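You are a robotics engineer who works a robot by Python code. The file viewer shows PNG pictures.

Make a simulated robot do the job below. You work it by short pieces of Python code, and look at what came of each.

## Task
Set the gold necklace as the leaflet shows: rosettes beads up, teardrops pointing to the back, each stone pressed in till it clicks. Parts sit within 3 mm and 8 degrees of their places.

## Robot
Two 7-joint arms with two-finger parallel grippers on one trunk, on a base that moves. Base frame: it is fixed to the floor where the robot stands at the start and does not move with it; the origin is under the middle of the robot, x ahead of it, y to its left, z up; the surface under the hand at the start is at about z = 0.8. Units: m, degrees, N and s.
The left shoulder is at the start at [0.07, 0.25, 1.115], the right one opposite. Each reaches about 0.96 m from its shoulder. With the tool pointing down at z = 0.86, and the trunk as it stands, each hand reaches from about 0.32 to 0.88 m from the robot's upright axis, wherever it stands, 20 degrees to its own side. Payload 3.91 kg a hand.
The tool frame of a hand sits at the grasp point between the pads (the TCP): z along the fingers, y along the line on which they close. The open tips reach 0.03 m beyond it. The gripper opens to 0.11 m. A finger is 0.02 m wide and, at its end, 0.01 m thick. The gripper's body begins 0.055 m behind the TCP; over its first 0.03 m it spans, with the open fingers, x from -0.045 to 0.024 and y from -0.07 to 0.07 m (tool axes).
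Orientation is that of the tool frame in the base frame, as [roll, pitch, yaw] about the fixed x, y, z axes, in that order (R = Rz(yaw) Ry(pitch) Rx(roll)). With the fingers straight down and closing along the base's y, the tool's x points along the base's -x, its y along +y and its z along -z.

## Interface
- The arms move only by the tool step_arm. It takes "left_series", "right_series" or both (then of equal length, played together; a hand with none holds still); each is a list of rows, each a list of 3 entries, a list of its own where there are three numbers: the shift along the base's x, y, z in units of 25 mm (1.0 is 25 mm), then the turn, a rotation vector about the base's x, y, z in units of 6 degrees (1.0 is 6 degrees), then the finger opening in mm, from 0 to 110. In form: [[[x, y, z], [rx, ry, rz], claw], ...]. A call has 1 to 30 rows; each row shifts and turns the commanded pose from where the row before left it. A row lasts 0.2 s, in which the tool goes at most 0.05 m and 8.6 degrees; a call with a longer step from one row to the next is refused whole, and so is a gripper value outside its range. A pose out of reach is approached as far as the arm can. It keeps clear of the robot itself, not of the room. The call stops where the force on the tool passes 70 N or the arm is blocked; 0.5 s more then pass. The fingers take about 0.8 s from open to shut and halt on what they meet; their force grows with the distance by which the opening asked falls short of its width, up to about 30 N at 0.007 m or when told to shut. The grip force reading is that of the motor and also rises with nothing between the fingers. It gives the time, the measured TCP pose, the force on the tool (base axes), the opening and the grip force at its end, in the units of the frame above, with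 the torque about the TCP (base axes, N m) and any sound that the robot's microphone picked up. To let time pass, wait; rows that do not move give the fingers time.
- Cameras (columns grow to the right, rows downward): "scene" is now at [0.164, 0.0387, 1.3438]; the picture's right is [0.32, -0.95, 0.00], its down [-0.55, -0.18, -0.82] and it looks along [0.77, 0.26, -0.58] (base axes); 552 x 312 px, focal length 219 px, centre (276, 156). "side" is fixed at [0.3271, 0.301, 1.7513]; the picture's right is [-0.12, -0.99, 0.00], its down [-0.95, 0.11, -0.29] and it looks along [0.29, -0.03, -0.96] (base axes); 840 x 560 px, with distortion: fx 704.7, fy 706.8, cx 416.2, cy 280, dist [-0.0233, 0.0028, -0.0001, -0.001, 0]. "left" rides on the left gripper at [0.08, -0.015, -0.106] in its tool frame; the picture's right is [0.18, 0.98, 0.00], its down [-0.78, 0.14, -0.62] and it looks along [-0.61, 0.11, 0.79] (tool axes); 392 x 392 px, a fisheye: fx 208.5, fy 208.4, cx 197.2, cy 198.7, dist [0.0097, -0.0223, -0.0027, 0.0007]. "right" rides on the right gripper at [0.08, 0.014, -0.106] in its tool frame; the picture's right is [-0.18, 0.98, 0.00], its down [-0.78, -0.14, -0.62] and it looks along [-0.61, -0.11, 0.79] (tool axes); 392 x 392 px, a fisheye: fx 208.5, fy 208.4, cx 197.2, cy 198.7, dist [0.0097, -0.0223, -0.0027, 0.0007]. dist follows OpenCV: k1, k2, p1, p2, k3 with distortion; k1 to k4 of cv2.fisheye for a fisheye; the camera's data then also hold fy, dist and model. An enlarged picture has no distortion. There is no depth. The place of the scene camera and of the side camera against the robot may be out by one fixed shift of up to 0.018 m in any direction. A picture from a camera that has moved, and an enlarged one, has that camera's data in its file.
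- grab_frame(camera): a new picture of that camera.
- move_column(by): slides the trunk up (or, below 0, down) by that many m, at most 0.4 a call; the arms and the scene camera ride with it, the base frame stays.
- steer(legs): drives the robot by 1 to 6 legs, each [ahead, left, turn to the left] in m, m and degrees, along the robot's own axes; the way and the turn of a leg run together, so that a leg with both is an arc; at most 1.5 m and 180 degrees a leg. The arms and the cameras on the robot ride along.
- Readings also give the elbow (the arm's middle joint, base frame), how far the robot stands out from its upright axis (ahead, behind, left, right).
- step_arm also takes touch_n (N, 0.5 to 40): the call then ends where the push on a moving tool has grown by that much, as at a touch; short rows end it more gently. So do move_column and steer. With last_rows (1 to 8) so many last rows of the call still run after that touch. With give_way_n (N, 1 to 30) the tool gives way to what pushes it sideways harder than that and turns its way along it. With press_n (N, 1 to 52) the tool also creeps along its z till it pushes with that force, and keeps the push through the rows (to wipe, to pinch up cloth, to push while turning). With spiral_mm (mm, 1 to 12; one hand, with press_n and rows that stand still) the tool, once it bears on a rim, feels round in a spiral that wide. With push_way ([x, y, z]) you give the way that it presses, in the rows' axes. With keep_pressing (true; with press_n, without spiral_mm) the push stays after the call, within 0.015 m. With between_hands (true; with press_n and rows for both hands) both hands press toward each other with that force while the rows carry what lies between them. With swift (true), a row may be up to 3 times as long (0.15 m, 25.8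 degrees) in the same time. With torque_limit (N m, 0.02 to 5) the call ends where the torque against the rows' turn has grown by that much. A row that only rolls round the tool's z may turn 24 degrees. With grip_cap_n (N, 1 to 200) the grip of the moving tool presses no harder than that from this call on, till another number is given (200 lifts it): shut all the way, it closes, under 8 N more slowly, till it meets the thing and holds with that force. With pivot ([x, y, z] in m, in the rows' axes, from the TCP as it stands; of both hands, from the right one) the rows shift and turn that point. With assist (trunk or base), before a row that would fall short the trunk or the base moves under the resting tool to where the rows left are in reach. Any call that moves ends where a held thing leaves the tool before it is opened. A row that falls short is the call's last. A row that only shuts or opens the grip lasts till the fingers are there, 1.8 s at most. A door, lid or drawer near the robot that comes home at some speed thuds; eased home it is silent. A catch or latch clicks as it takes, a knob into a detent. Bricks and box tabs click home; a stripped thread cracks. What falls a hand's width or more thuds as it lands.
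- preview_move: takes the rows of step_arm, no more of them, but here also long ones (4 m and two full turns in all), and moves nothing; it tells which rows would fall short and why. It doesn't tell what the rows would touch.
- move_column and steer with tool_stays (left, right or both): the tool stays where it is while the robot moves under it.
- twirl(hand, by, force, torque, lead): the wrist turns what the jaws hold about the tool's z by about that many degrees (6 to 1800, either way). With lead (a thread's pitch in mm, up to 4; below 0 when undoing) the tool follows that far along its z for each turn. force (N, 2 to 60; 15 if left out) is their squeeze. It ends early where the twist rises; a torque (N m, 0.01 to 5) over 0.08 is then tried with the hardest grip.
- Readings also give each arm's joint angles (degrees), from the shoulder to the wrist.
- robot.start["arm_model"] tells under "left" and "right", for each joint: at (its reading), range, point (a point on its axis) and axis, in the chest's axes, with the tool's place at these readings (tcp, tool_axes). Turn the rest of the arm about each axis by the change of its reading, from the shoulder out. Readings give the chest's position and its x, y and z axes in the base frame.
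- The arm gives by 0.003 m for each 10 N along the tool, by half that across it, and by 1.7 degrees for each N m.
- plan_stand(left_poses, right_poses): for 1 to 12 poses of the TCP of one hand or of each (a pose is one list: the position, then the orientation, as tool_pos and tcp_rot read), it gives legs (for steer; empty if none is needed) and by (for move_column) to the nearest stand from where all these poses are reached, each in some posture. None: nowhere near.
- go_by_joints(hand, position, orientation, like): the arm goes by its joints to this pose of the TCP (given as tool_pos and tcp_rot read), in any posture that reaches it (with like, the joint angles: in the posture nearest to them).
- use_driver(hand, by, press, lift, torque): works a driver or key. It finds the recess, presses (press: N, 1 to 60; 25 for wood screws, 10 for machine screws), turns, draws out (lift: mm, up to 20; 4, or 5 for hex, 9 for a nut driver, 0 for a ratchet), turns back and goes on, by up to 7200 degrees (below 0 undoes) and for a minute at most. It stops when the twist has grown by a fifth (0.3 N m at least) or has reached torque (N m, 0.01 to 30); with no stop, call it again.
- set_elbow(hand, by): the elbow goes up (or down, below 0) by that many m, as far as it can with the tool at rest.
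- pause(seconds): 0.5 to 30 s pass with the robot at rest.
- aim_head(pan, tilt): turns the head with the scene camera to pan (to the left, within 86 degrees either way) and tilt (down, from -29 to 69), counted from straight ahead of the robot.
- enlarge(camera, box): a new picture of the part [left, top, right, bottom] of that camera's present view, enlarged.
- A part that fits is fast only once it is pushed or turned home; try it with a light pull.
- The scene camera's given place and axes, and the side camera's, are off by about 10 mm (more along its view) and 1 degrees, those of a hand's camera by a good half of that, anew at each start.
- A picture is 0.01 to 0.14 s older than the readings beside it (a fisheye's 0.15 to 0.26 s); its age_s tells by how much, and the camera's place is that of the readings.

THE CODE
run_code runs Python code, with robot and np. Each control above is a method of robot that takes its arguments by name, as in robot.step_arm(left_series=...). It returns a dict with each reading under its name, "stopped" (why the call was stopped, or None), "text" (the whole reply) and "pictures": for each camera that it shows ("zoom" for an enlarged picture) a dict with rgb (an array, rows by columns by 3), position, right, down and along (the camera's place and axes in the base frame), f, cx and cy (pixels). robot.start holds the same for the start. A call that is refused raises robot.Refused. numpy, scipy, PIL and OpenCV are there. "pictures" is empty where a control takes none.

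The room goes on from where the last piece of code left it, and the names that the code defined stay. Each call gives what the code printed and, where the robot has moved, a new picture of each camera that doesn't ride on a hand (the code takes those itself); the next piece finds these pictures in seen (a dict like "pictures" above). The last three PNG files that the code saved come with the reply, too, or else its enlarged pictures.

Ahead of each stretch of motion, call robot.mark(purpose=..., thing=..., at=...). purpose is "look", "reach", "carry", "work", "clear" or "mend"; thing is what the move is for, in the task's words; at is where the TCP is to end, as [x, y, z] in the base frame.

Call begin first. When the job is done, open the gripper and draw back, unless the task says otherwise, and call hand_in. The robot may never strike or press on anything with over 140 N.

Request:
begin()

```text
The code runs in /workdir/runs/start0.
time_s: 0.0
left_tool_pos: [0.394, 0.3941, 1.0978]
left_tcp_rot: [-179.8, -0.1, 179.9]
left_force: [-0.2, 0.3, -0.6]
left_torque: [0.0, 0.01, 0.01]
left_finger_gap: 0.1101
left_finger_force: 0.1
left_joint angles: [90.0, 78.6, -58.5, 125.3, 109.4, -115.2, 51.1]
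left_elbow: [0.1689, 0.6407, 1.125]
right_tool_pos: [0.6219, -0.0102, 1.0891]
right_tcp_rot: [-179.9, -0.1, 180.0]
right_force: [0.4, -0.1, 0.0]
right_torque: [0.02, -0.02, 0.01]
right_finger_gap: 0.1099
right_finger_force: 0.0
right_joint angles: [93.7, 12.9, -69.9, 79.1, -90.5, 111.1, -113.3]
right_elbow: [0.4631, -0.3228, 1.1477]
trunk travel left (down, up): [-0.55, 0.39]
robot x, y, heading: [-0.0008, -0.0032, 0.0]
stands out: [0.674, 0.29, 0.719, 0.4]
chest position: [0.0042, 0.0012, 1.1148]
chest axes: [[1.0, 0.0, -0.0036], [0.0, 1.0, -0.0015], [0.0036, 0.0015, 1.0]]
head pan, tilt: [18.5, 35.0]
at 0 s; pictures: scene, side
```

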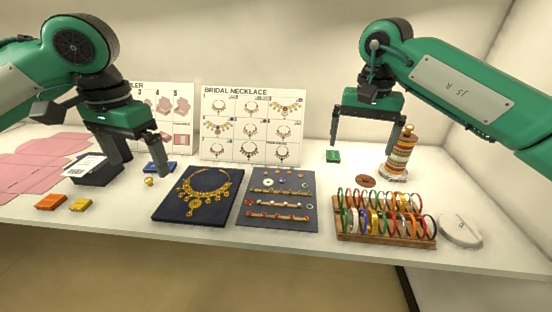

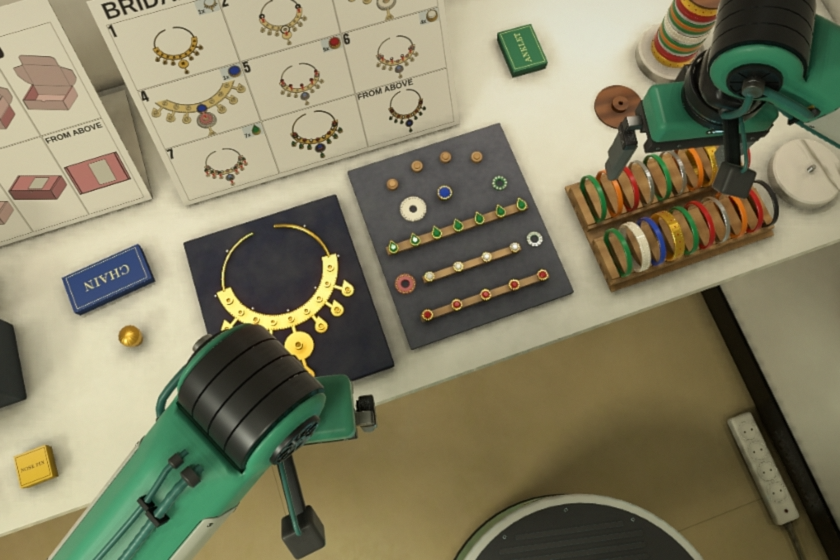

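```python
import json
from PIL import Image
print({k:v for k,v in robot.start.items() if k not in('pictures','text')})
for c,p in robot.start['pictures'].items():
    print(c,{k:v for k,v in p.items() if k!='rgb'})
def save(p,name):
    Image.fromarray(p['rgb']).save(name)
r=robot.enlarge(camera='scene',box=[195,80,310,170]); save(r['pictures']['zoom'],'a.png'); print(r['text'])
r=robot.enlarge(camera='side',box=[90,0,470,210]); save(r['pictures']['zoom'],'b.png')
r=robot.enlarge(camera='side',box=[340,115,590,355]); save(r['pictures']['zoom'],'c.png')
print({k:(v if k!='rgb' else v.shape) for k,v in r['pictures']['zoom'].items()})
```

```text
{'stopped': None, 'time_s': 0.0, 'left_tool_pos': [0.394, 0.3941, 1.0978], 'left_tcp_rot': [-179.8, -0.1, 179.9], 'left_force': [-0.2, 0.3, -0.6], 'left_torque': [0.0, 0.01, 0.01], 'left_finger_gap': 0.1101, 'left_finger_force': 0.1, 'left_joint angles': [90.0, 78.6, -58.5, 125.3, 109.4, -115.2, 51.1], 'left_elbow': [0.1689, 0.6407, 1.125], 'right_tool_pos': [0.6219, -0.0102, 1.0891], 'right_tcp_rot': [-179.9, -0.1, 180.0], 'right_force': [0.4, -0.1, 0.0], 'right_torque': [0.02, -0.02, 0.01], 'right_finger_gap': 0.1099, 'right_finger_force': 0.0, 'right_joint angles': [93.7, 12.9, -69.9, 79.1, -90.5, 111.1, -113.3], 'right_elbow': [0.4631, -0.3228, 1.1477], 'trunk travel left (down, up)': [-0.55, 0.39], 'robot x, y, heading': [-0.0008, -0.0032, 0.0], 'stands out': [0.674, 0.29, 0.719, 0.4], 'chest position': [0.0042, 0.0012, 1.1148], 'chest axes': [[1.0, 0.0, -0.0036], [0.0, 1.0, -0.0015], [0.0036, 0.0015, 1.0]], 'head pan, tilt': [18.5, 35.0], 'arm_model': {'left': {'at': [90.03, 78.64, -58.46, 125.34, 109.42, -115.22, 51.07], 'range': [[-66.0, 170.0], [-23.0, 147.0], [-147.0, 147.0], [2.0, 144.0], [-164.0, 164.0], [-115.0, 115.0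], [-172.0, 172.0]], 'point': [[0.066, 0.1727, 0.0008], [0.066, 0.2483, 0.001], [0.0896, 0.3659, 0.0012], [0.1614, 0.6371, 0.0124], [0.2413, 0.5677, 0.0692], [0.3837, 0.3904, 0.1769], [0.384, 0.3905, 0.1219]], 'axis': [[0.0, -1.0, -0.0015], [-0.0042, -0.0015, 1.0], [-0.197, -0.9804, -0.0023], [0.5164, -0.1017, -0.8503], [-0.566, 0.7047, -0.428], [-0.7778, -0.6284, -0.0061], [-0.0061, -0.0022, 1.0]], 'slides': [False, False, False, False, False, False, False], 'tcp': [0.3848, 0.3908, -0.0131], 'tool_axes': [[-1.0, -0.0002, -0.0061], [-0.0002, 1.0, 0.0022], [0.0061, 0.0022, -1.0]]}, 'right': {'at': [93.71, 12.88, -69.94, 79.07, -90.48, 111.09, -113.27], 'range': [[-66.0, 170.0], [-23.0, 147.0], [-147.0, 147.0], [2.0, 144.0], [-164.0, 164.0], [-115.0, 115.0], [-172.0, 172.0]], 'point': [[0.066, -0.1761, 0.0003], [0.066, -0.2517, 0.0002], [0.1827, -0.2785, 0.0081], [0.4587, -0.3226, 0.0338], [0.5205, -0.2291, 0.0769], [0.6127, -0.0136, 0.1684], [0.613, -0.0135, 0.1134]], 'axis': [[0.0, -1.0, -0.0015], [0.0683, 0.0015, -0.9977], [0.9726, -0.2229, 0.0662], [-0.1404, -0.3358, 0.9314], [0.3664, 0.8563, 0.3639], [-0.9186, 0.3952, -0.0049], [0.0063, 0.0021, -1.0]], 'slides': [False, False, False, False, False, False, False], 'tcp': [0.6139, -0.0132, -0.0216], 'tool_axes': [[-1.0, 0.0001, -0.0063], [0.0001, 1.0, 0.0021], [0.0063, 0.0021, -1.0]]}}}
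scene {'position': array([0.164 , 0.0387, 1.3438]), 'right': array([ 3.179e-01, -9.481e-01,  3.000e-04]), 'down': array([-0.547 , -0.1837, -0.8167]), 'along': array([ 0.7744,  0.2595, -0.577 ]), 'f': 218.9, 'cx': 276.0, 'cy': 156.0, 'age_s': 0.047}
right {'position': array([0.5418, 0.0047, 1.1952]), 'right': array([ 0.1777,  0.9841, -0.0011]), 'down': array([ 0.7769, -0.1396,  0.614 ]), 'along': array([ 0.6041, -0.1099, -0.7893]), 'f': 208.5, 'cx': 197.2, 'cy': 198.7, 'fy': 208.4, 'dist': array([ 0.0097, -0.0223, -0.0027,  0.0007]), 'model': 'fisheye', 'age_s': 0.167}
left {'position': array([0.3132, 0.3802, 1.2036]), 'right': array([-0.1788,  0.9839, -0.0013]), 'down': array([0.7769, 0.1419, 0.6134]), 'along': array([ 0.6037,  0.1086, -0.7897]), 'f': 208.5, 'cx': 197.2, 'cy': 198.7, 'fy': 208.4, 'dist': array([ 0.0097, -0.0223, -0.0027,  0.0007]), 'model': 'fisheye', 'age_s': 0.193}
side {'position': array([0.3271, 0.301 , 1.7513]), 'right': array([-0.1169, -0.9931,  0.    ]), 'down': array([-0.9496,  0.1118, -0.2928]), 'along': array([ 0.2908, -0.0342, -0.9562]), 'f': 704.7, 'cx': 416.2, 'cy': 280.0, 'fy': 706.8, 'dist': array([-0.0233,  0.0028, -0.0001, -0.001 ,  0.    ]), 'model': 'radial', 'age_s': 0.104}
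3.47 times; it has an f, cx and cy of its own
{'position': array([0.3271, 0.301 , 1.7513]), 'right': array([-0.1169, -0.9931,  0.    ]), 'down': array([-0.9496,  0.1118, -0.2928]), 'along': array([ 0.2908, -0.0342, -0.9562]), 'f': 1657.3, 'cx': 304.5, 'cy': 387.9, 'age_s': 0.104, 'rgb': (564, 840, 3)}
at 0 s; pictures: a.png, b.png, c.png
```

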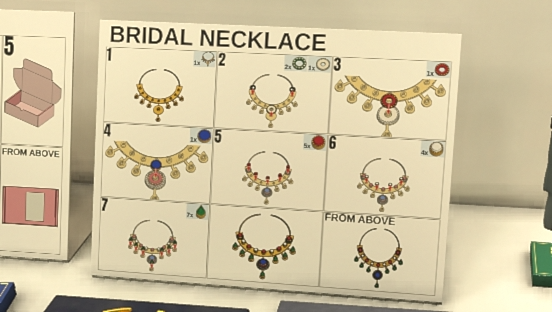

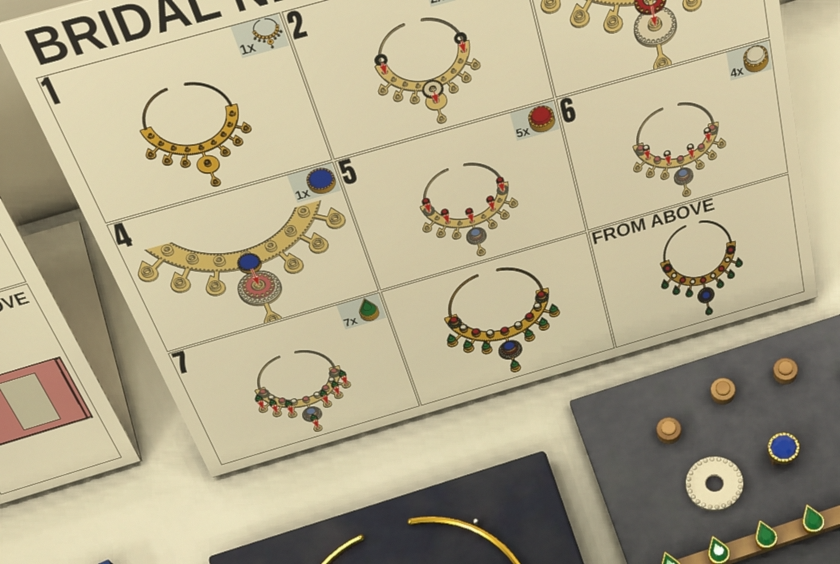

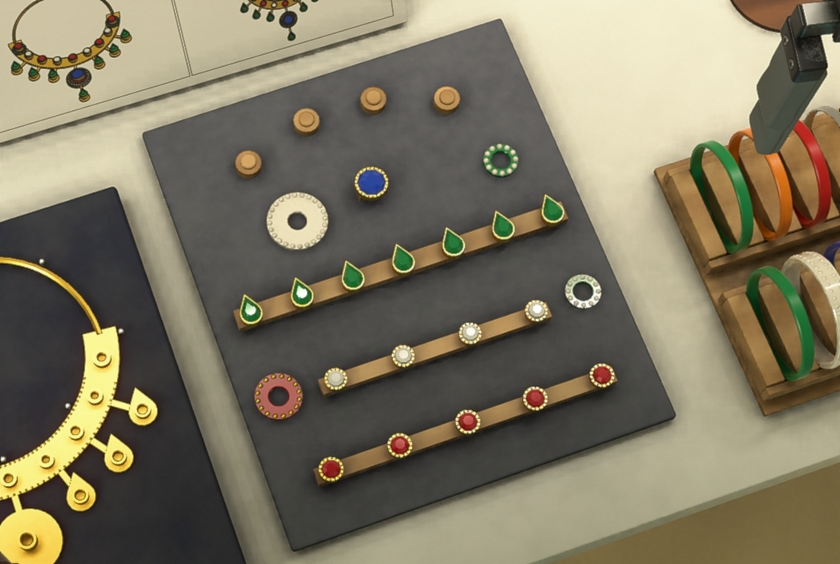

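```python
def zoom(cam,box,name=None):
    r=robot.enlarge(camera=cam,box=box); p=r['pictures']['zoom']
    if name: save(p,name)
    return p
p=zoom('side',[225,-0,365,93],'a.png')
p=zoom('side',[130,55,270,148],'b.png')
p=zoom('side',[330,60,470,153],'c.png')
```

```text
at 0 s; pictures: a.png, b.png, c.png
```

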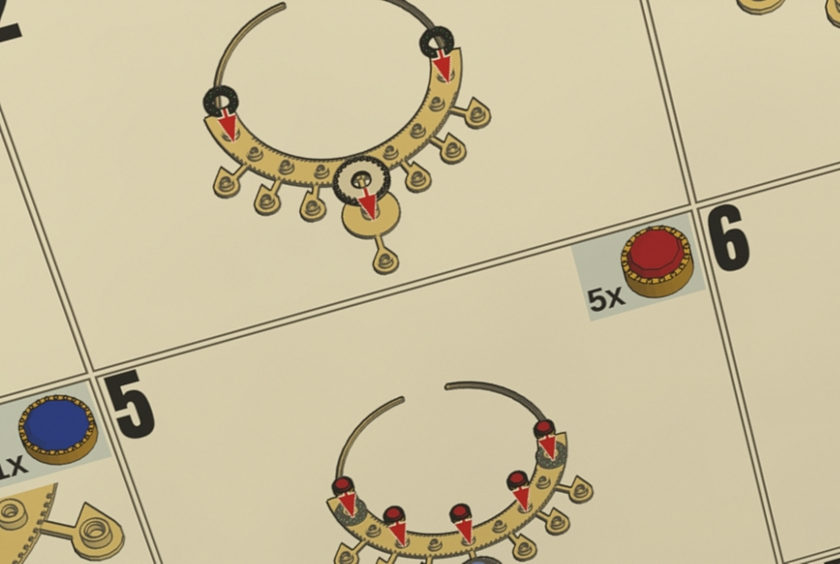

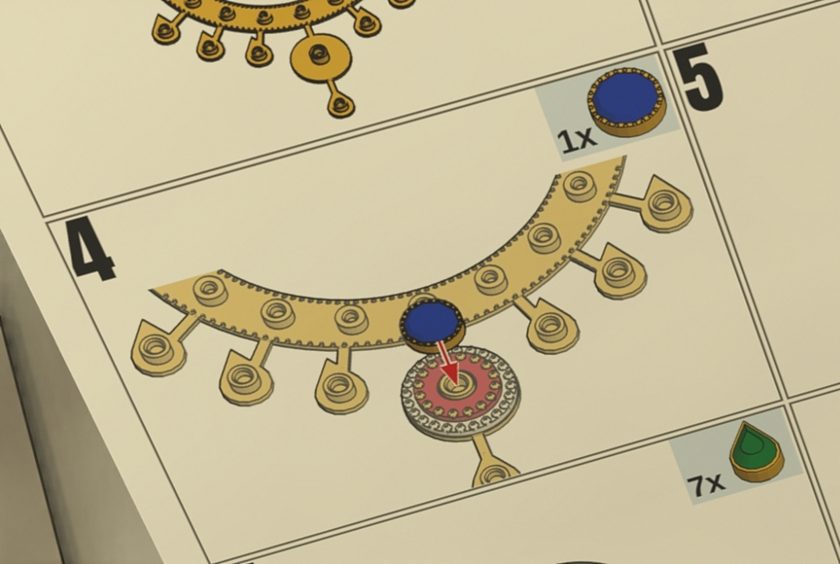

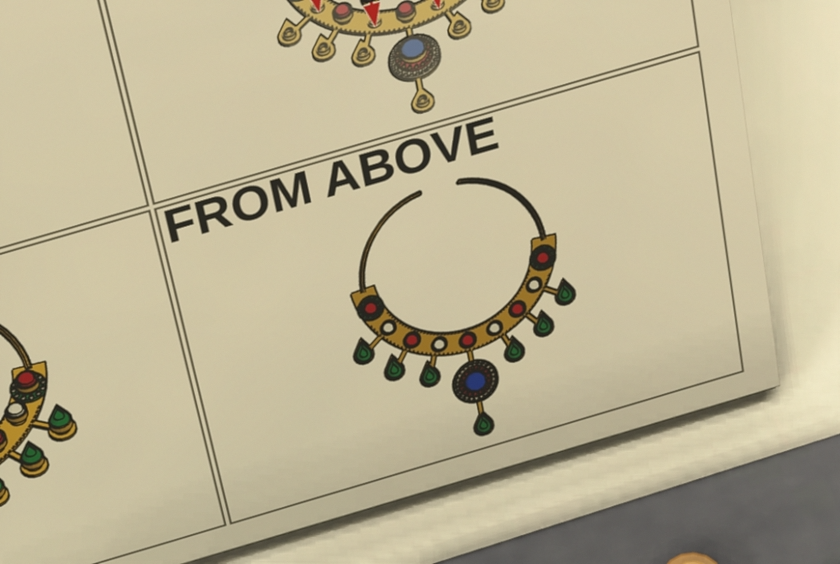

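```python
p=zoom('scene',[232,92,308,135],'a.png')
p=zoom('side',[265,95,395,181],'b.png')
p=zoom('side',[170,125,300,211],'c.png')
```

```text
at 0 s; pictures: a.png, b.png, c.png
```

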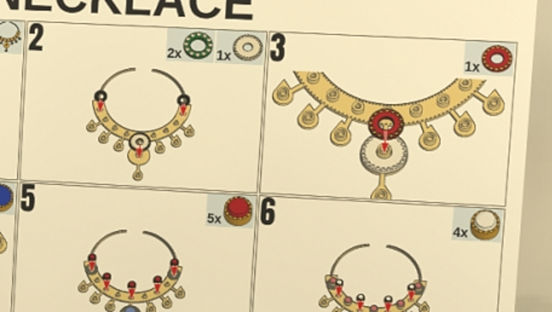

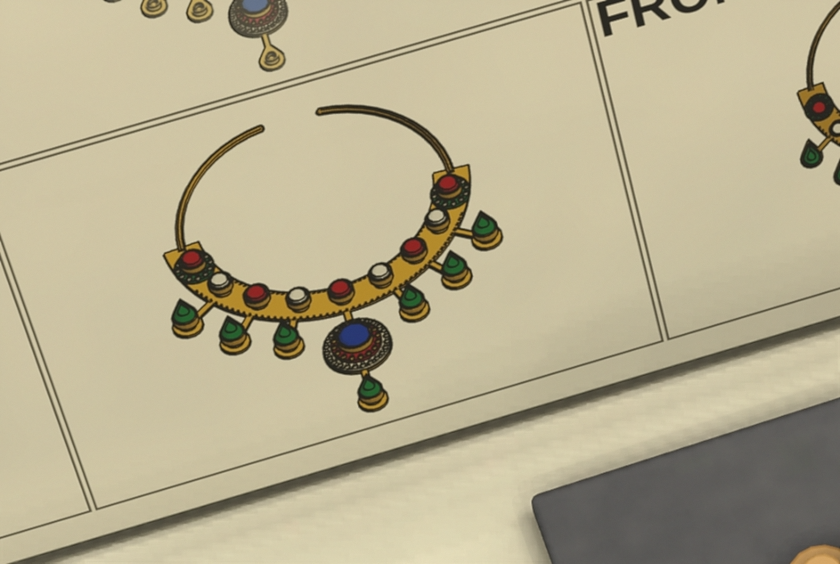

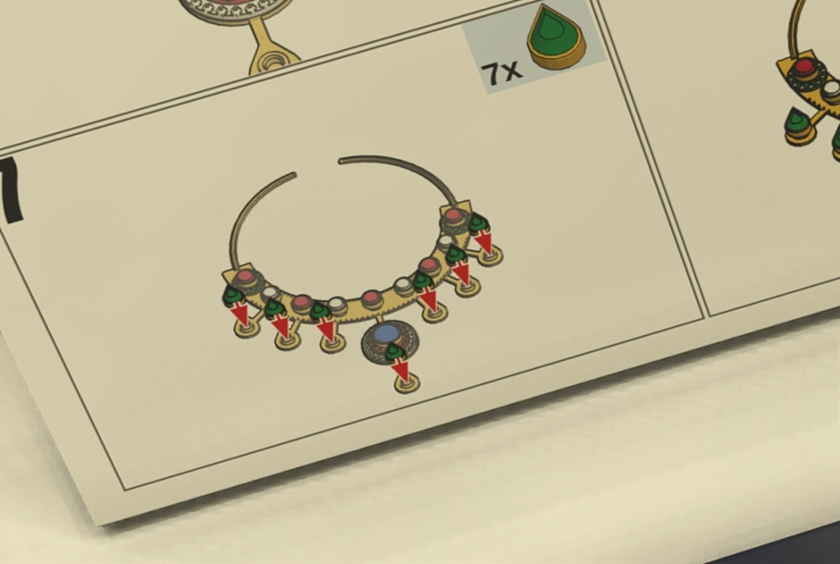

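```python
p=zoom('side',[370,140,510,234],'a.png')
p=zoom('side',[430,170,570,264],'b.png')
p=zoom('side',[380,240,520,334],'c.png')
```

```text
at 0 s; pictures: a.png, b.png, c.png
```

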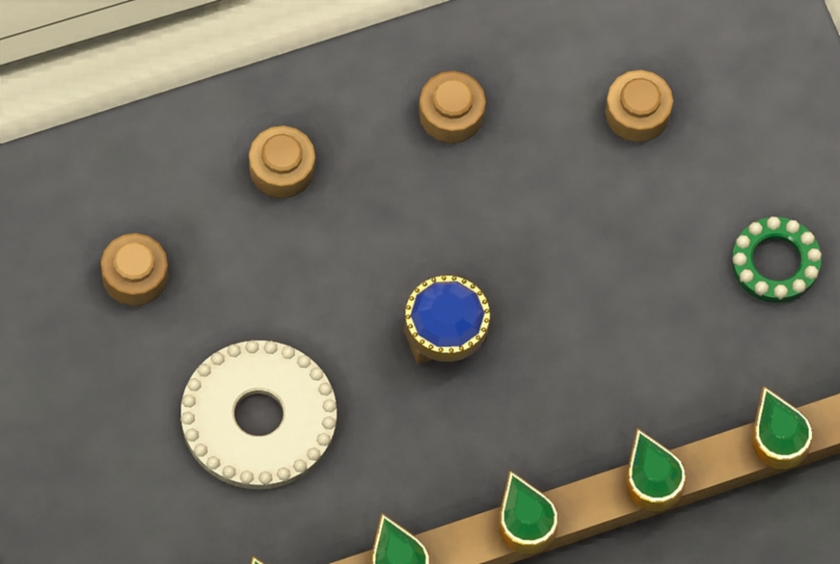

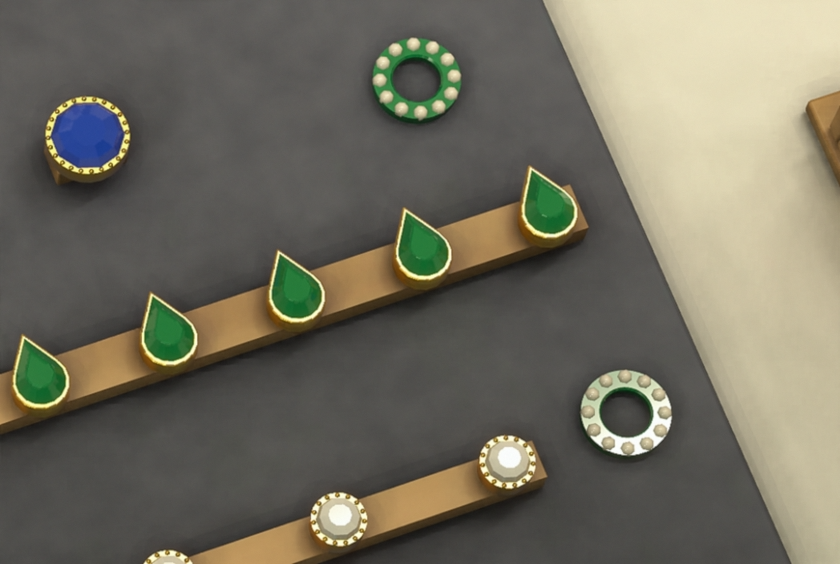

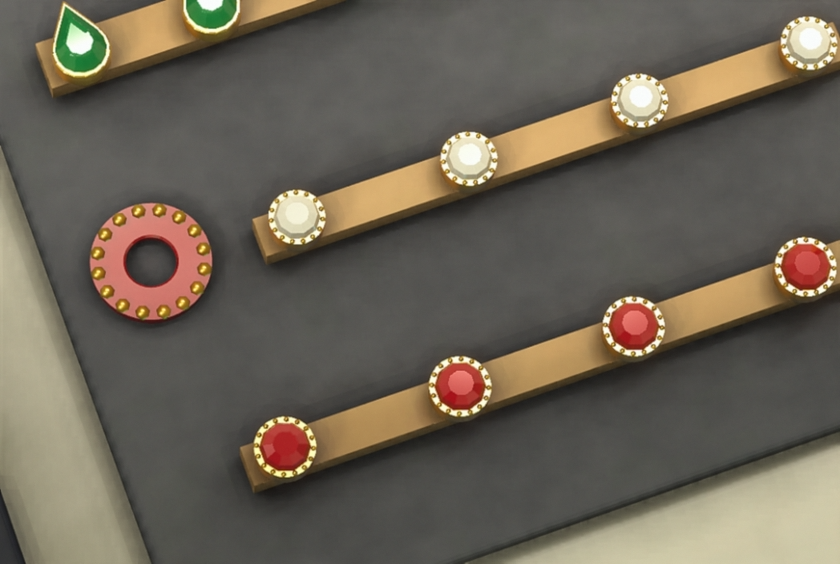

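```python
p=zoom('scene',[232,163,324,215],'a.png')
p=zoom('scene',[232,185,324,237],'b.png')
p=zoom('scene',[150,163,250,225],'c.png')
```

```text
at 0 s; pictures: a.png, b.png, c.png
```

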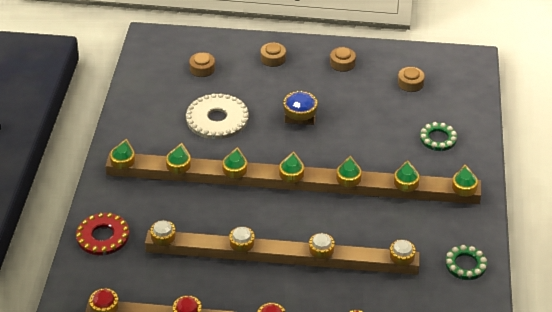

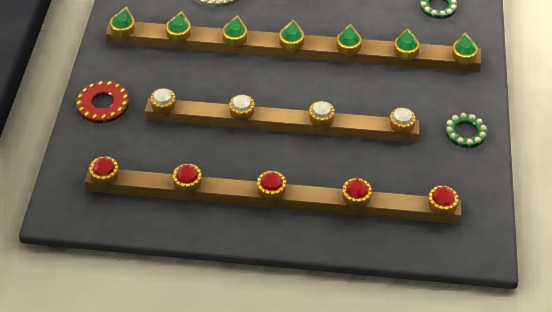

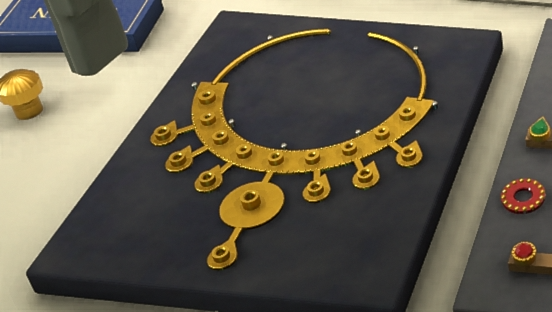

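```python
for c,n in (('left','a.png'),('right','b.png')):
    r=robot.grab_frame(camera=c); Image.fromarray(r['pictures'][c]['rgb']).resize((784,784),Image.LANCZOS).save(n)
p=zoom('side',[180,190,410,390],'c.png')
```

```text
at 0 s; pictures: a.png, b.png, c.png
```

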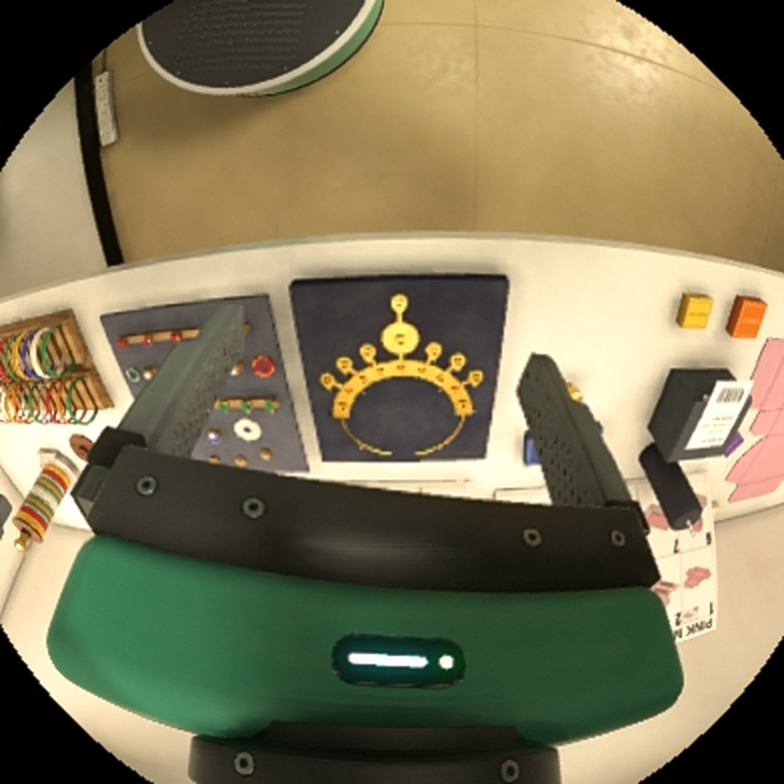

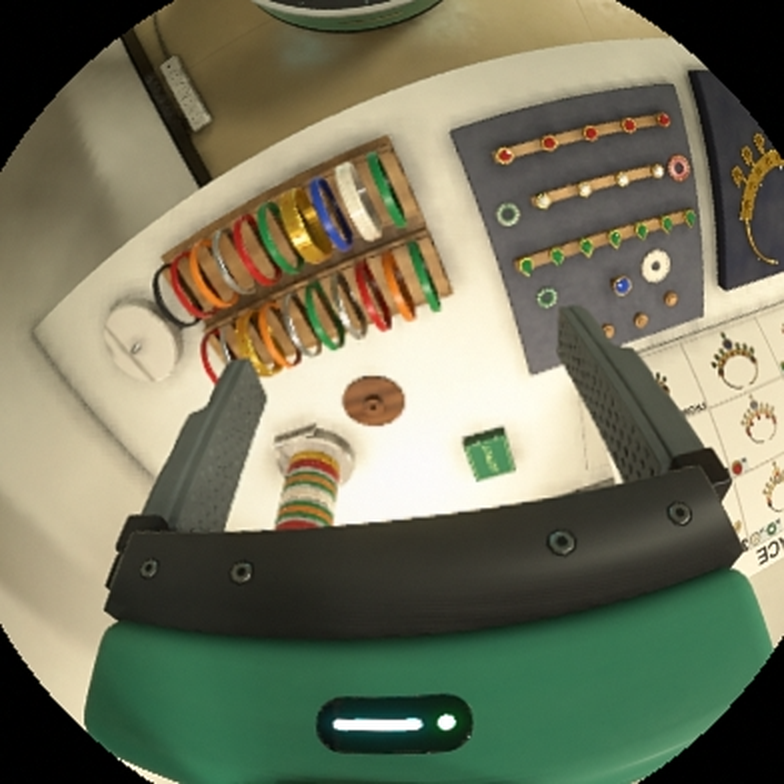

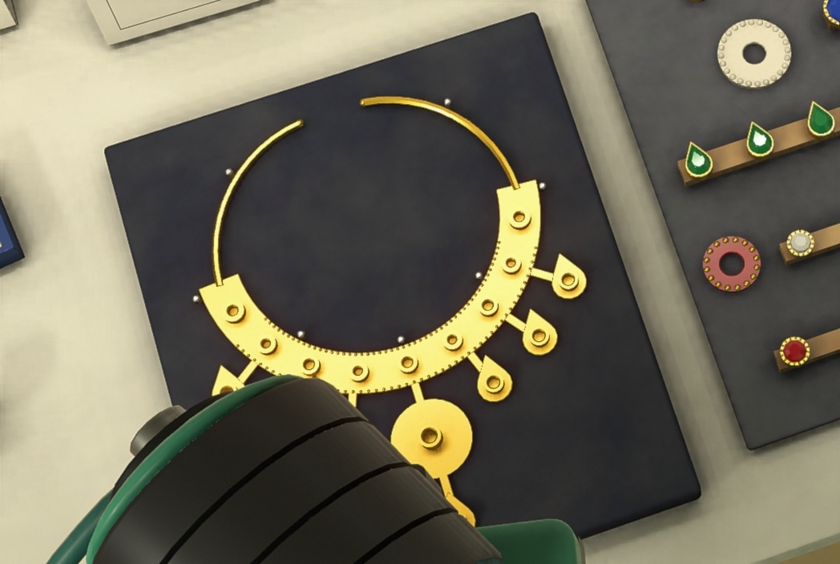

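```python
def info(p): return {k:(np.round(v,4).tolist() if k not in('rgb','model') else (v.shape if k=='rgb' else v)) for k,v in p.items()}
p=zoom('left',[155,140,245,230],'a.png'); print(info(p))
p=zoom('right',[245,50,355,175],'b.png'); print(info(p))
p=zoom('left',[250,165,315,230],'c.png'); print(info(p))
import os; print(os.listdir('.'))
print([m for m in dir(robot) if not m.startswith('_')])
```

```text
{'position': [0.3132, 0.3802, 1.2036], 'right': [-0.1788, 0.9839, -0.0013], 'down': [0.7769, 0.1419, 0.6134], 'along': [0.6037, 0.1086, -0.7897], 'f': 870.4, 'cx': 183.2, 'cy': 257.0, 'age_s': 0.193, 'rgb': (392, 392, 3)}
{'position': [0.5418, 0.0047, 1.1952], 'right': [0.1777, 0.9841, -0.0011], 'down': [0.7769, -0.1396, 0.614], 'along': [0.6041, -0.1099, -0.7893], 'f': 352.5, 'cx': -75.0, 'cy': 432.7, 'age_s': 0.167, 'rgb': (392, 392, 3)}
{'position': [0.3132, 0.3802, 1.2036], 'right': [-0.1788, 0.9839, -0.0013], 'down': [0.7769, 0.1419, 0.6134], 'along': [0.6037, 0.1086, -0.7897], 'f': 1028.9, 'cx': -266.3, 'cy': 202.6, 'age_s': 0.193, 'rgb': (392, 392, 3)}
['now.json', '.link', '.new', 'a.png', '.mark', 'c.png', '.shown', 'printed.txt', 'pics', 'b.png']
['Refused', 'start']
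at 0 s; pictures: a.png, b.png, c.png
```

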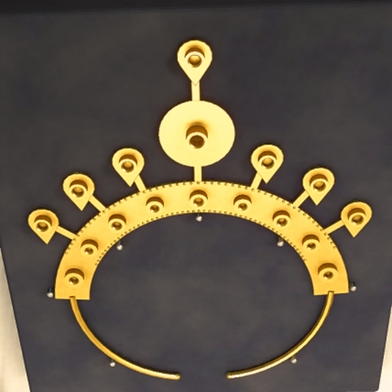

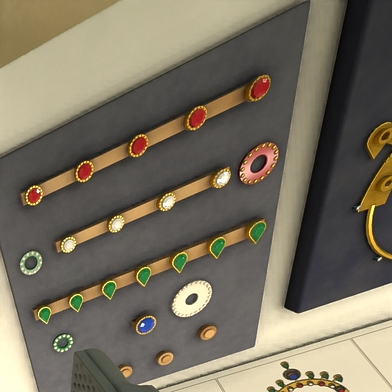

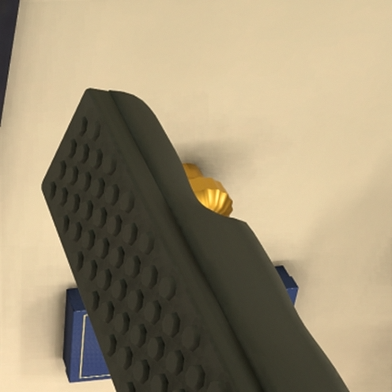

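```python
import cv2, time
from scipy.spatial.transform import Rotation as Rot
from scipy.optimize import least_squares
def camR(p):
    R=np.array([p['right'],p['down'],p['along']],float)
    U,S,Vt=np.linalg.svd(R); return U@Vt
def proj(p,X):
    X=np.atleast_2d(X); c=(X-p['position'])@camR(p).T
    m=p.get('model'); fy=p.get('fy',p['f'])
    x=c[:,0]/c[:,2]; y=c[:,1]/c[:,2]
    if m=='fisheye':
        r=np.hypot(c[:,0],c[:,1]); th=np.arctan2(r,c[:,2]); k=p['dist']
        td=th*(1+k[0]*th**2+k[1]*th**4+k[2]*th**6+k[3]*th**8)
        x=c[:,0]/np.maximum(r,1e-9)*td; y=c[:,1]/np.maximum(r,1e-9)*td
    elif m=='radial':
        k=p['dist']; r2=x*x+y*y; s=1+k[0]*r2+k[1]*r2**2+k[4]*r2**3
        x,y=x*s+2*k[2]*x*y+k[3]*(r2+2*x*x), y*s+k[2]*(r2+2*y*y)+2*k[3]*x*y
    return np.c_[p['f']*x+p['cx'],fy*y+p['cy']]
def cray(p,u,v):
    m=p.get('model'); fy=p.get('fy',p['f'])
    x=(u-p['cx'])/p['f']; y=(v-p['cy'])/fy
    if m=='fisheye':
        td=np.hypot(x,y); k=p['dist']; th=td
        for _ in range(20): th=td/(1+k[0]*th**2+k[1]*th**4+k[2]*th**6+k[3]*th**8)
        d=np.array([x/td*np.sin(th),y/td*np.sin(th),np.cos(th)])
    elif m=='radial':
        q=cv2.undistortPoints(np.array([[[x,y]]],float),np.eye(3),np.array(p['dist'],float))[0,0]; d=np.array([q[0],q[1],1])
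    else: d=np.array([x,y,1.])
    return d/np.linalg.norm(d)
def ray(p,u,v): return camR(p).T@cray(p,u,v)
def hit(p,u,v,z):
    d=ray(p,u,v); return p['position']+d*(z-p['position'][2])/d[2]
def tri(L):
    A=np.zeros((3,3)); b=np.zeros(3)
    for o,d in L:
        M=np.eye(3)-np.outer(d,d); A+=M; b+=M@o
    X=np.linalg.solve(A,b)
    return X,[round(1000*np.linalg.norm(np.cross(X-o,d)),1) for o,d in L]
RAW={c:robot.grab_frame(camera=c)['pictures'][c] for c in('scene','side','left','right')}
zs=zoom('side',[340,115,590,355]); zr=zoom('right',[245,50,355,175]); zl=zoom('left',[155,140,245,230]); zc=zoom('scene',[232,163,324,215]); zn=zoom('side',[180,190,410,390]); zcn=zoom('scene',[150,163,250,225])
def T(*a): return tri([(p['position'],ray(p,u,v)) for p,u,v in a])
print('white',T((zs,297,220),(zr,191,299),(zc,217,114)))
print('red',T((zs,278,396),(zr,259,162),(zc,102,232)))
print('g1',T((zs,501,160),(zr,63,343),(zc,438,135)))
print('g2',T((zs,583,291),(zr,31,263),(zc,466,261)))
print('med',T((zn,431,435),(zl,196,133),(zcn,251,196)))
print('endR',T((zn,520,216),(zl,75,274),(zcn,408,111)))
print('endL',T((zn,235,310),(zl,328,271),(zcn,206,95)))
```

```text
white (array([0.71276912, 0.25738495, 0.81476381]), [np.float64(6.0), np.float64(6.4), np.float64(5.2)])
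red (array([0.60061893, 0.28062106, 0.81959782]), [np.float64(7.1), np.float64(6.5), np.float64(4.4)])
g1 (array([0.74044996, 0.12810598, 0.81080911]), [np.float64(4.9), np.float64(5.8), np.float64(4.7)])
g2 (array([0.64706091, 0.0920072 , 0.81405073]), [np.float64(6.1), np.float64(5.8), np.float64(4.0)])
med (array([0.53320553, 0.43002189, 0.82690921]), [np.float64(5.8), np.float64(9.7), np.float64(4.3)])
endR (array([0.64011301, 0.38011906, 0.81910168]), [np.float64(5.4), np.float64(9.3), np.float64(4.5)])
endL (array([0.60971077, 0.52203239, 0.81942347]), [np.float64(4.0), np.float64(8.0), np.float64(4.4)])
at 0 s; pictures: 030_zoom.png, 031_zoom.png, 032_zoom.png
```

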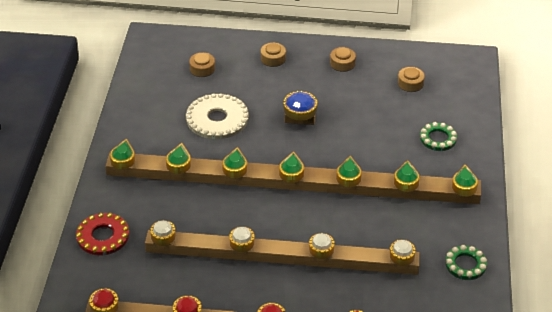

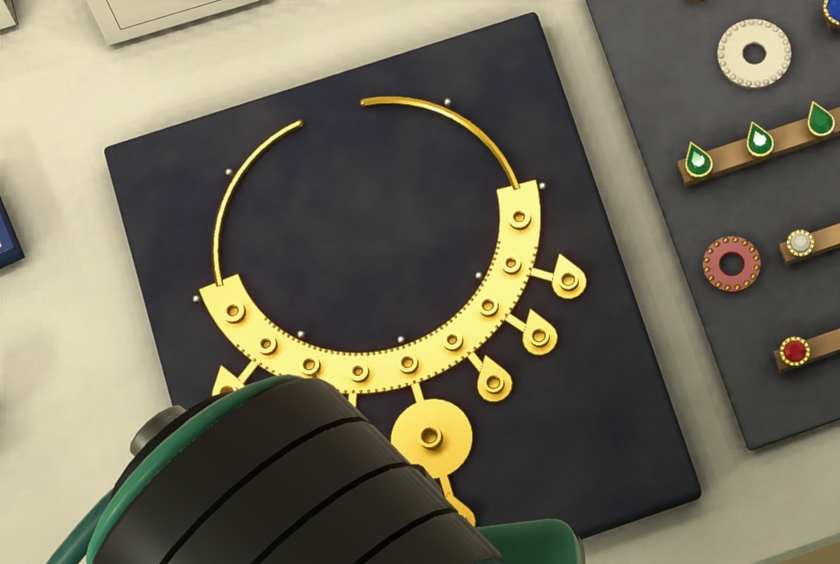

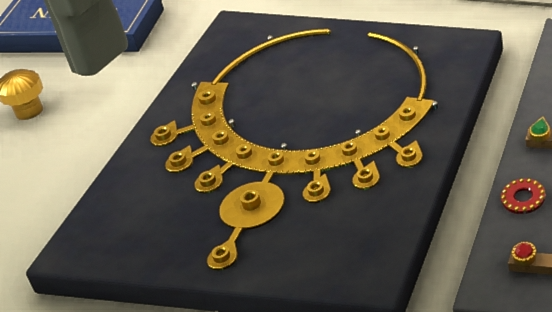

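```python
SIZE={'scene':(552,312),'side':(840,560),'left':(392,392),'right':(392,392)}
def tiles(cam,pts,raw=None,mag=6,ov=0.75,margin=4):
    """6x tiles that cover the projections of pts"""
    if raw is None: raw=robot.grab_frame(camera=cam)['pictures'][cam]
    W,H=SIZE[cam]; uv=proj(raw,pts); w=W/mag; h=H/mag
    lo=np.maximum(uv.min(0)-margin,0); hi=np.minimum(uv.max(0)+margin,[W,H])
    def st(a,b,s,M):
        if b-a<=s: return [min(max((a+b-s)/2,0),M-s)]
        n=int(np.ceil((b-a-s)/(s*ov)))+1; return list(np.linspace(a,b-s,n))
    out=[]
    for x in st(lo[0],hi[0],w,W):
        for y in st(lo[1],hi[1],h,H):
            try: out.append(zoom(cam,[int(round(x)),int(round(y)),int(round(x+w)),int(round(y+h))]))
            except robot.Refused as e: print('ref',e)
    return out
def rect(pics,c,hx,hy=None,res=0.0002,yaw=0):
    """top view at height c[2]; up = +x, left = +y. returns image and pix->point"""
    if hy is None: hy=hx
    nr=int(round(2*hx/res)); nc=int(round(2*hy/res))
    cy_,sy_=np.cos(np.radians(yaw)),np.sin(np.radians(yaw))
    def P(u,v):
        a=-(np.asarray(v,float)-(nr-1)/2)*res; b=-(np.asarray(u,float)-(nc-1)/2)*res
        return np.stack([c[0]+cy_*a-sy_*b,c[1]+sy_*a+cy_*b,c[2]+0*a],-1)
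    U,V=np.meshgrid(np.arange(nc),np.arange(nr)); X=P(U,V).reshape(-1,3)
    img=np.zeros((nr,nc,3),np.uint8); best=np.full((nr,nc),0.0)
    for p in pics:
        H,W=p['rgb'].shape[:2]
        uv=proj(p,X).reshape(nr,nc,2).astype(np.float32)
        m=np.minimum(np.minimum(uv[...,0],W-1-uv[...,0]),np.minimum(uv[...,1],H-1-uv[...,1]))
        sel=m>best
        if sel.any():
            w=cv2.remap(p['rgb'],uv[...,0],uv[...,1],cv2.INTER_CUBIC); img[sel]=w[sel]; best[sel]=m[sel]
    return img,P
def box3(x0,x1,y0,y1,z): return np.array([[x,y,z] for x in np.linspace(x0,x1,5) for y in np.linspace(y0,y1,5)])
NB=box3(0.46,0.75,0.33,0.57,0.825); TB=box3(0.53,0.80,0.06,0.33,0.815)
t=time.time()
V0={}
for c in('side','scene','left','right'):
    V0[c]=tiles(c,NB,RAW[c])+tiles(c,TB,RAW[c]); print(c,len(V0[c]),time.time()-t)
im,_=rect(V0['left'],[0.6,0.45,0.825],0.15,0.13,0.0003); Image.fromarray(im).save('a.png')
im,_=rect(V0['side'],[0.6,0.45,0.825],0.15,0.13,0.0003); Image.fromarray(im).save('b.png')
im,_=rect(V0['side'],[0.665,0.2,0.815],0.14,0.14,0.0003); Image.fromarray(im).save('c.png')
```

```text
side 12 10.603349447250366
scene 8 13.300074815750122
left 13 20.201826810836792
right 12 26.72821021080017
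at 0 s; pictures: a.png, b.png, c.png
```

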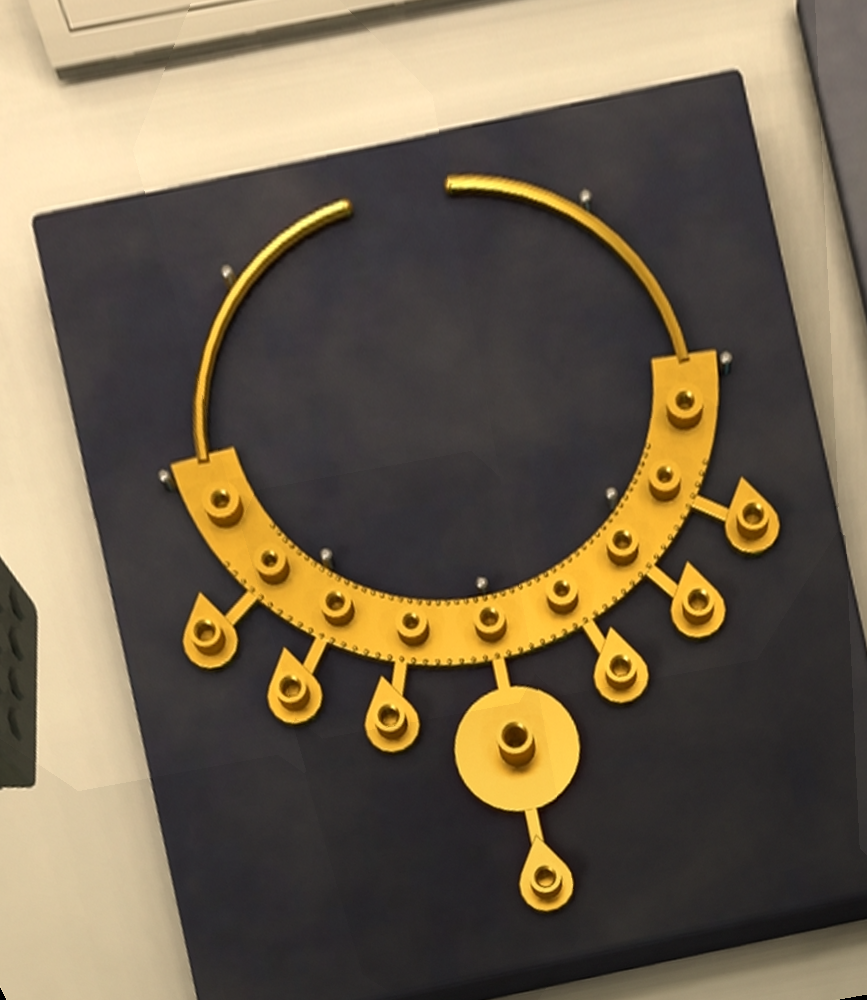

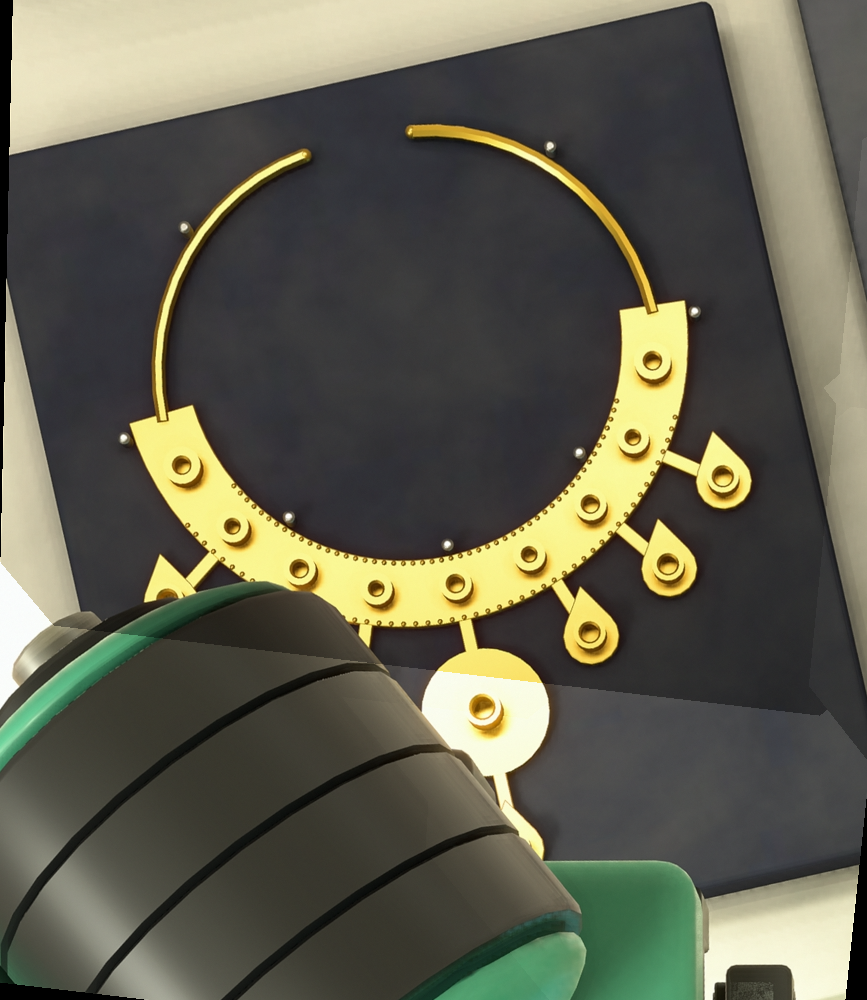

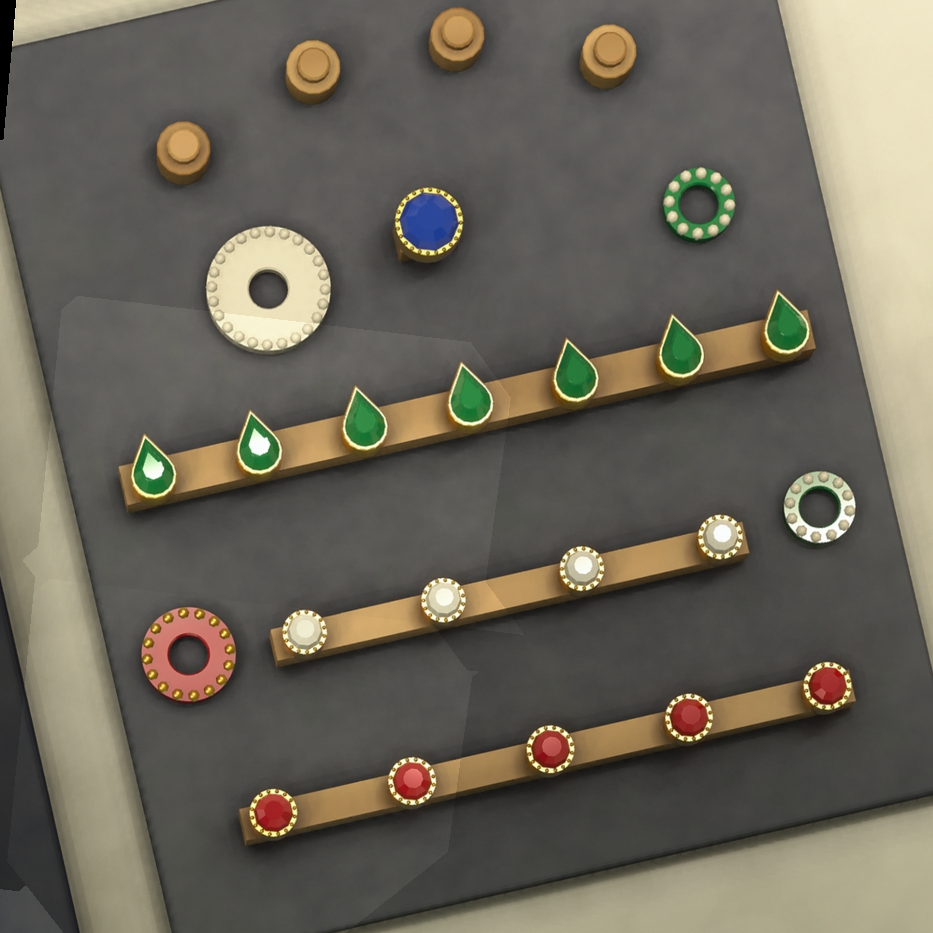

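```python
im,_=rect(V0['scene'],[0.6,0.45,0.825],0.15,0.13,0.0003); Image.fromarray(im).save('a.png')
im,_=rect(V0['scene'],[0.665,0.2,0.815],0.14,0.14,0.0003); Image.fromarray(im).save('b.png')
im,_=rect(V0['right'],[0.665,0.2,0.815],0.14,0.14,0.0003); Image.fromarray(im).save('c.png')
```

```text
at 0 s; pictures: a.png, b.png, c.png
```

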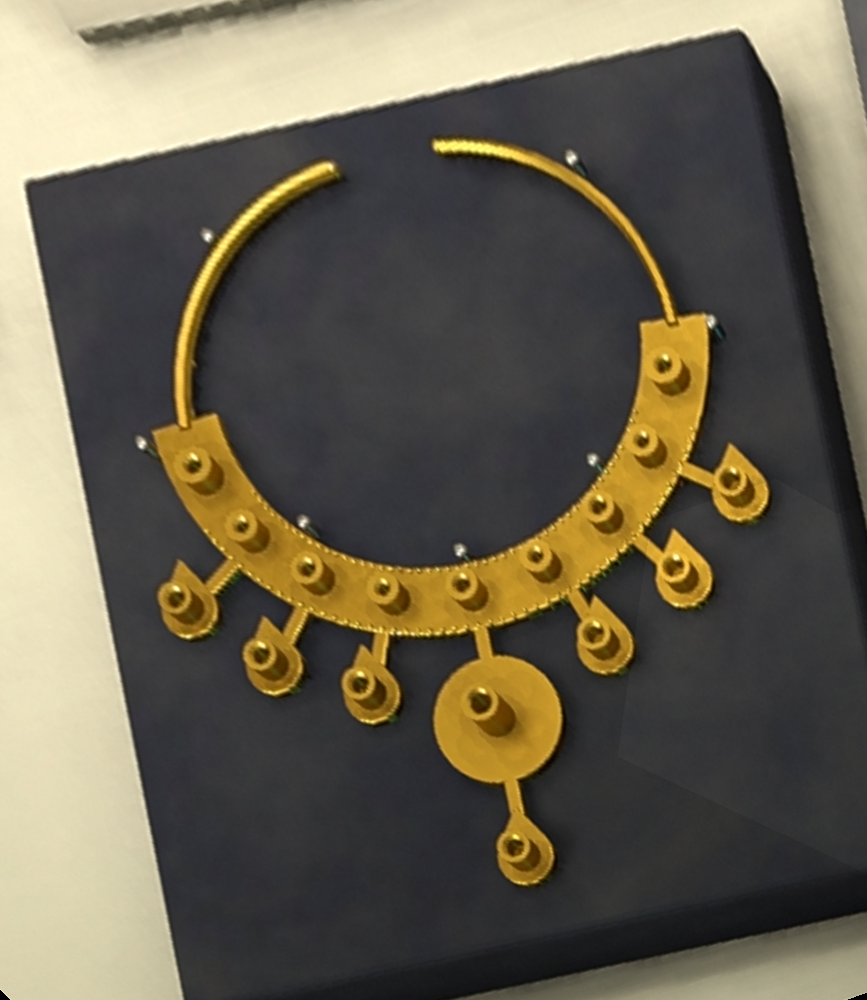

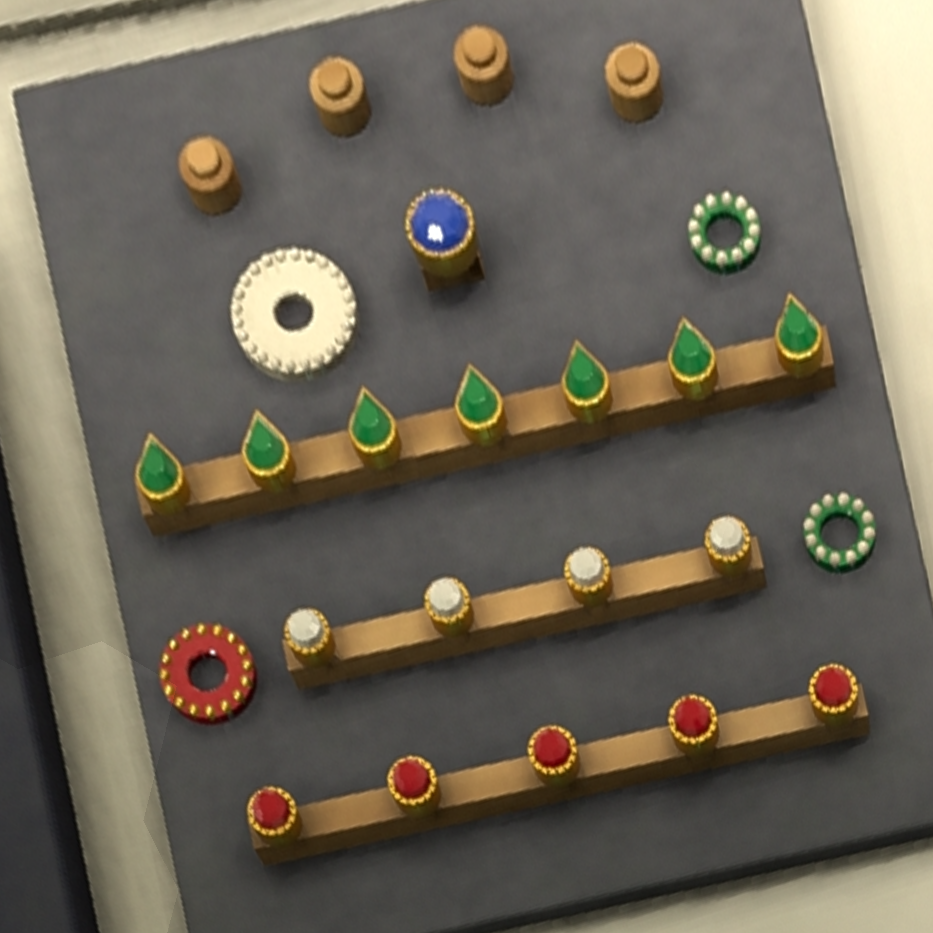

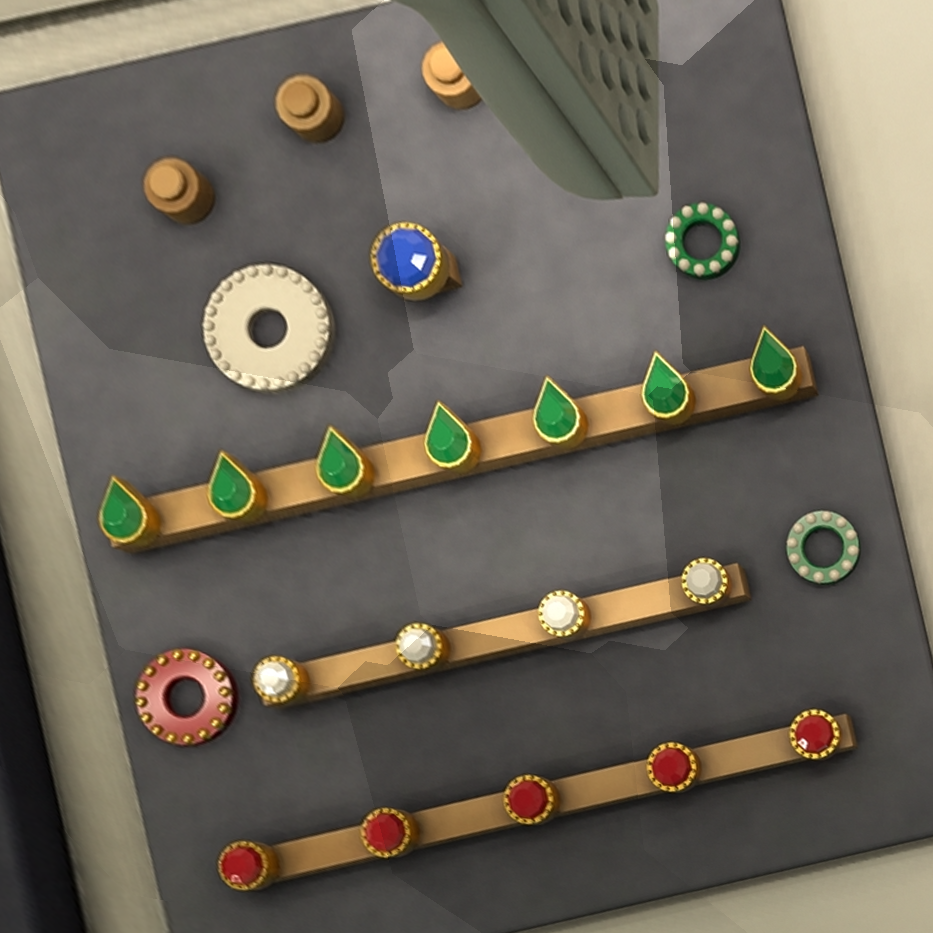

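```python
im,_=rect(V0['right'],[0.6,0.45,0.825],0.15,0.13,0.0003); Image.fromarray(im).save('a.png')
im,_=rect(V0['left'],[0.665,0.2,0.815],0.14,0.14,0.0003); Image.fromarray(im).save('b.png')
```

```text
at 0 s; pictures: a.png, b.png
```

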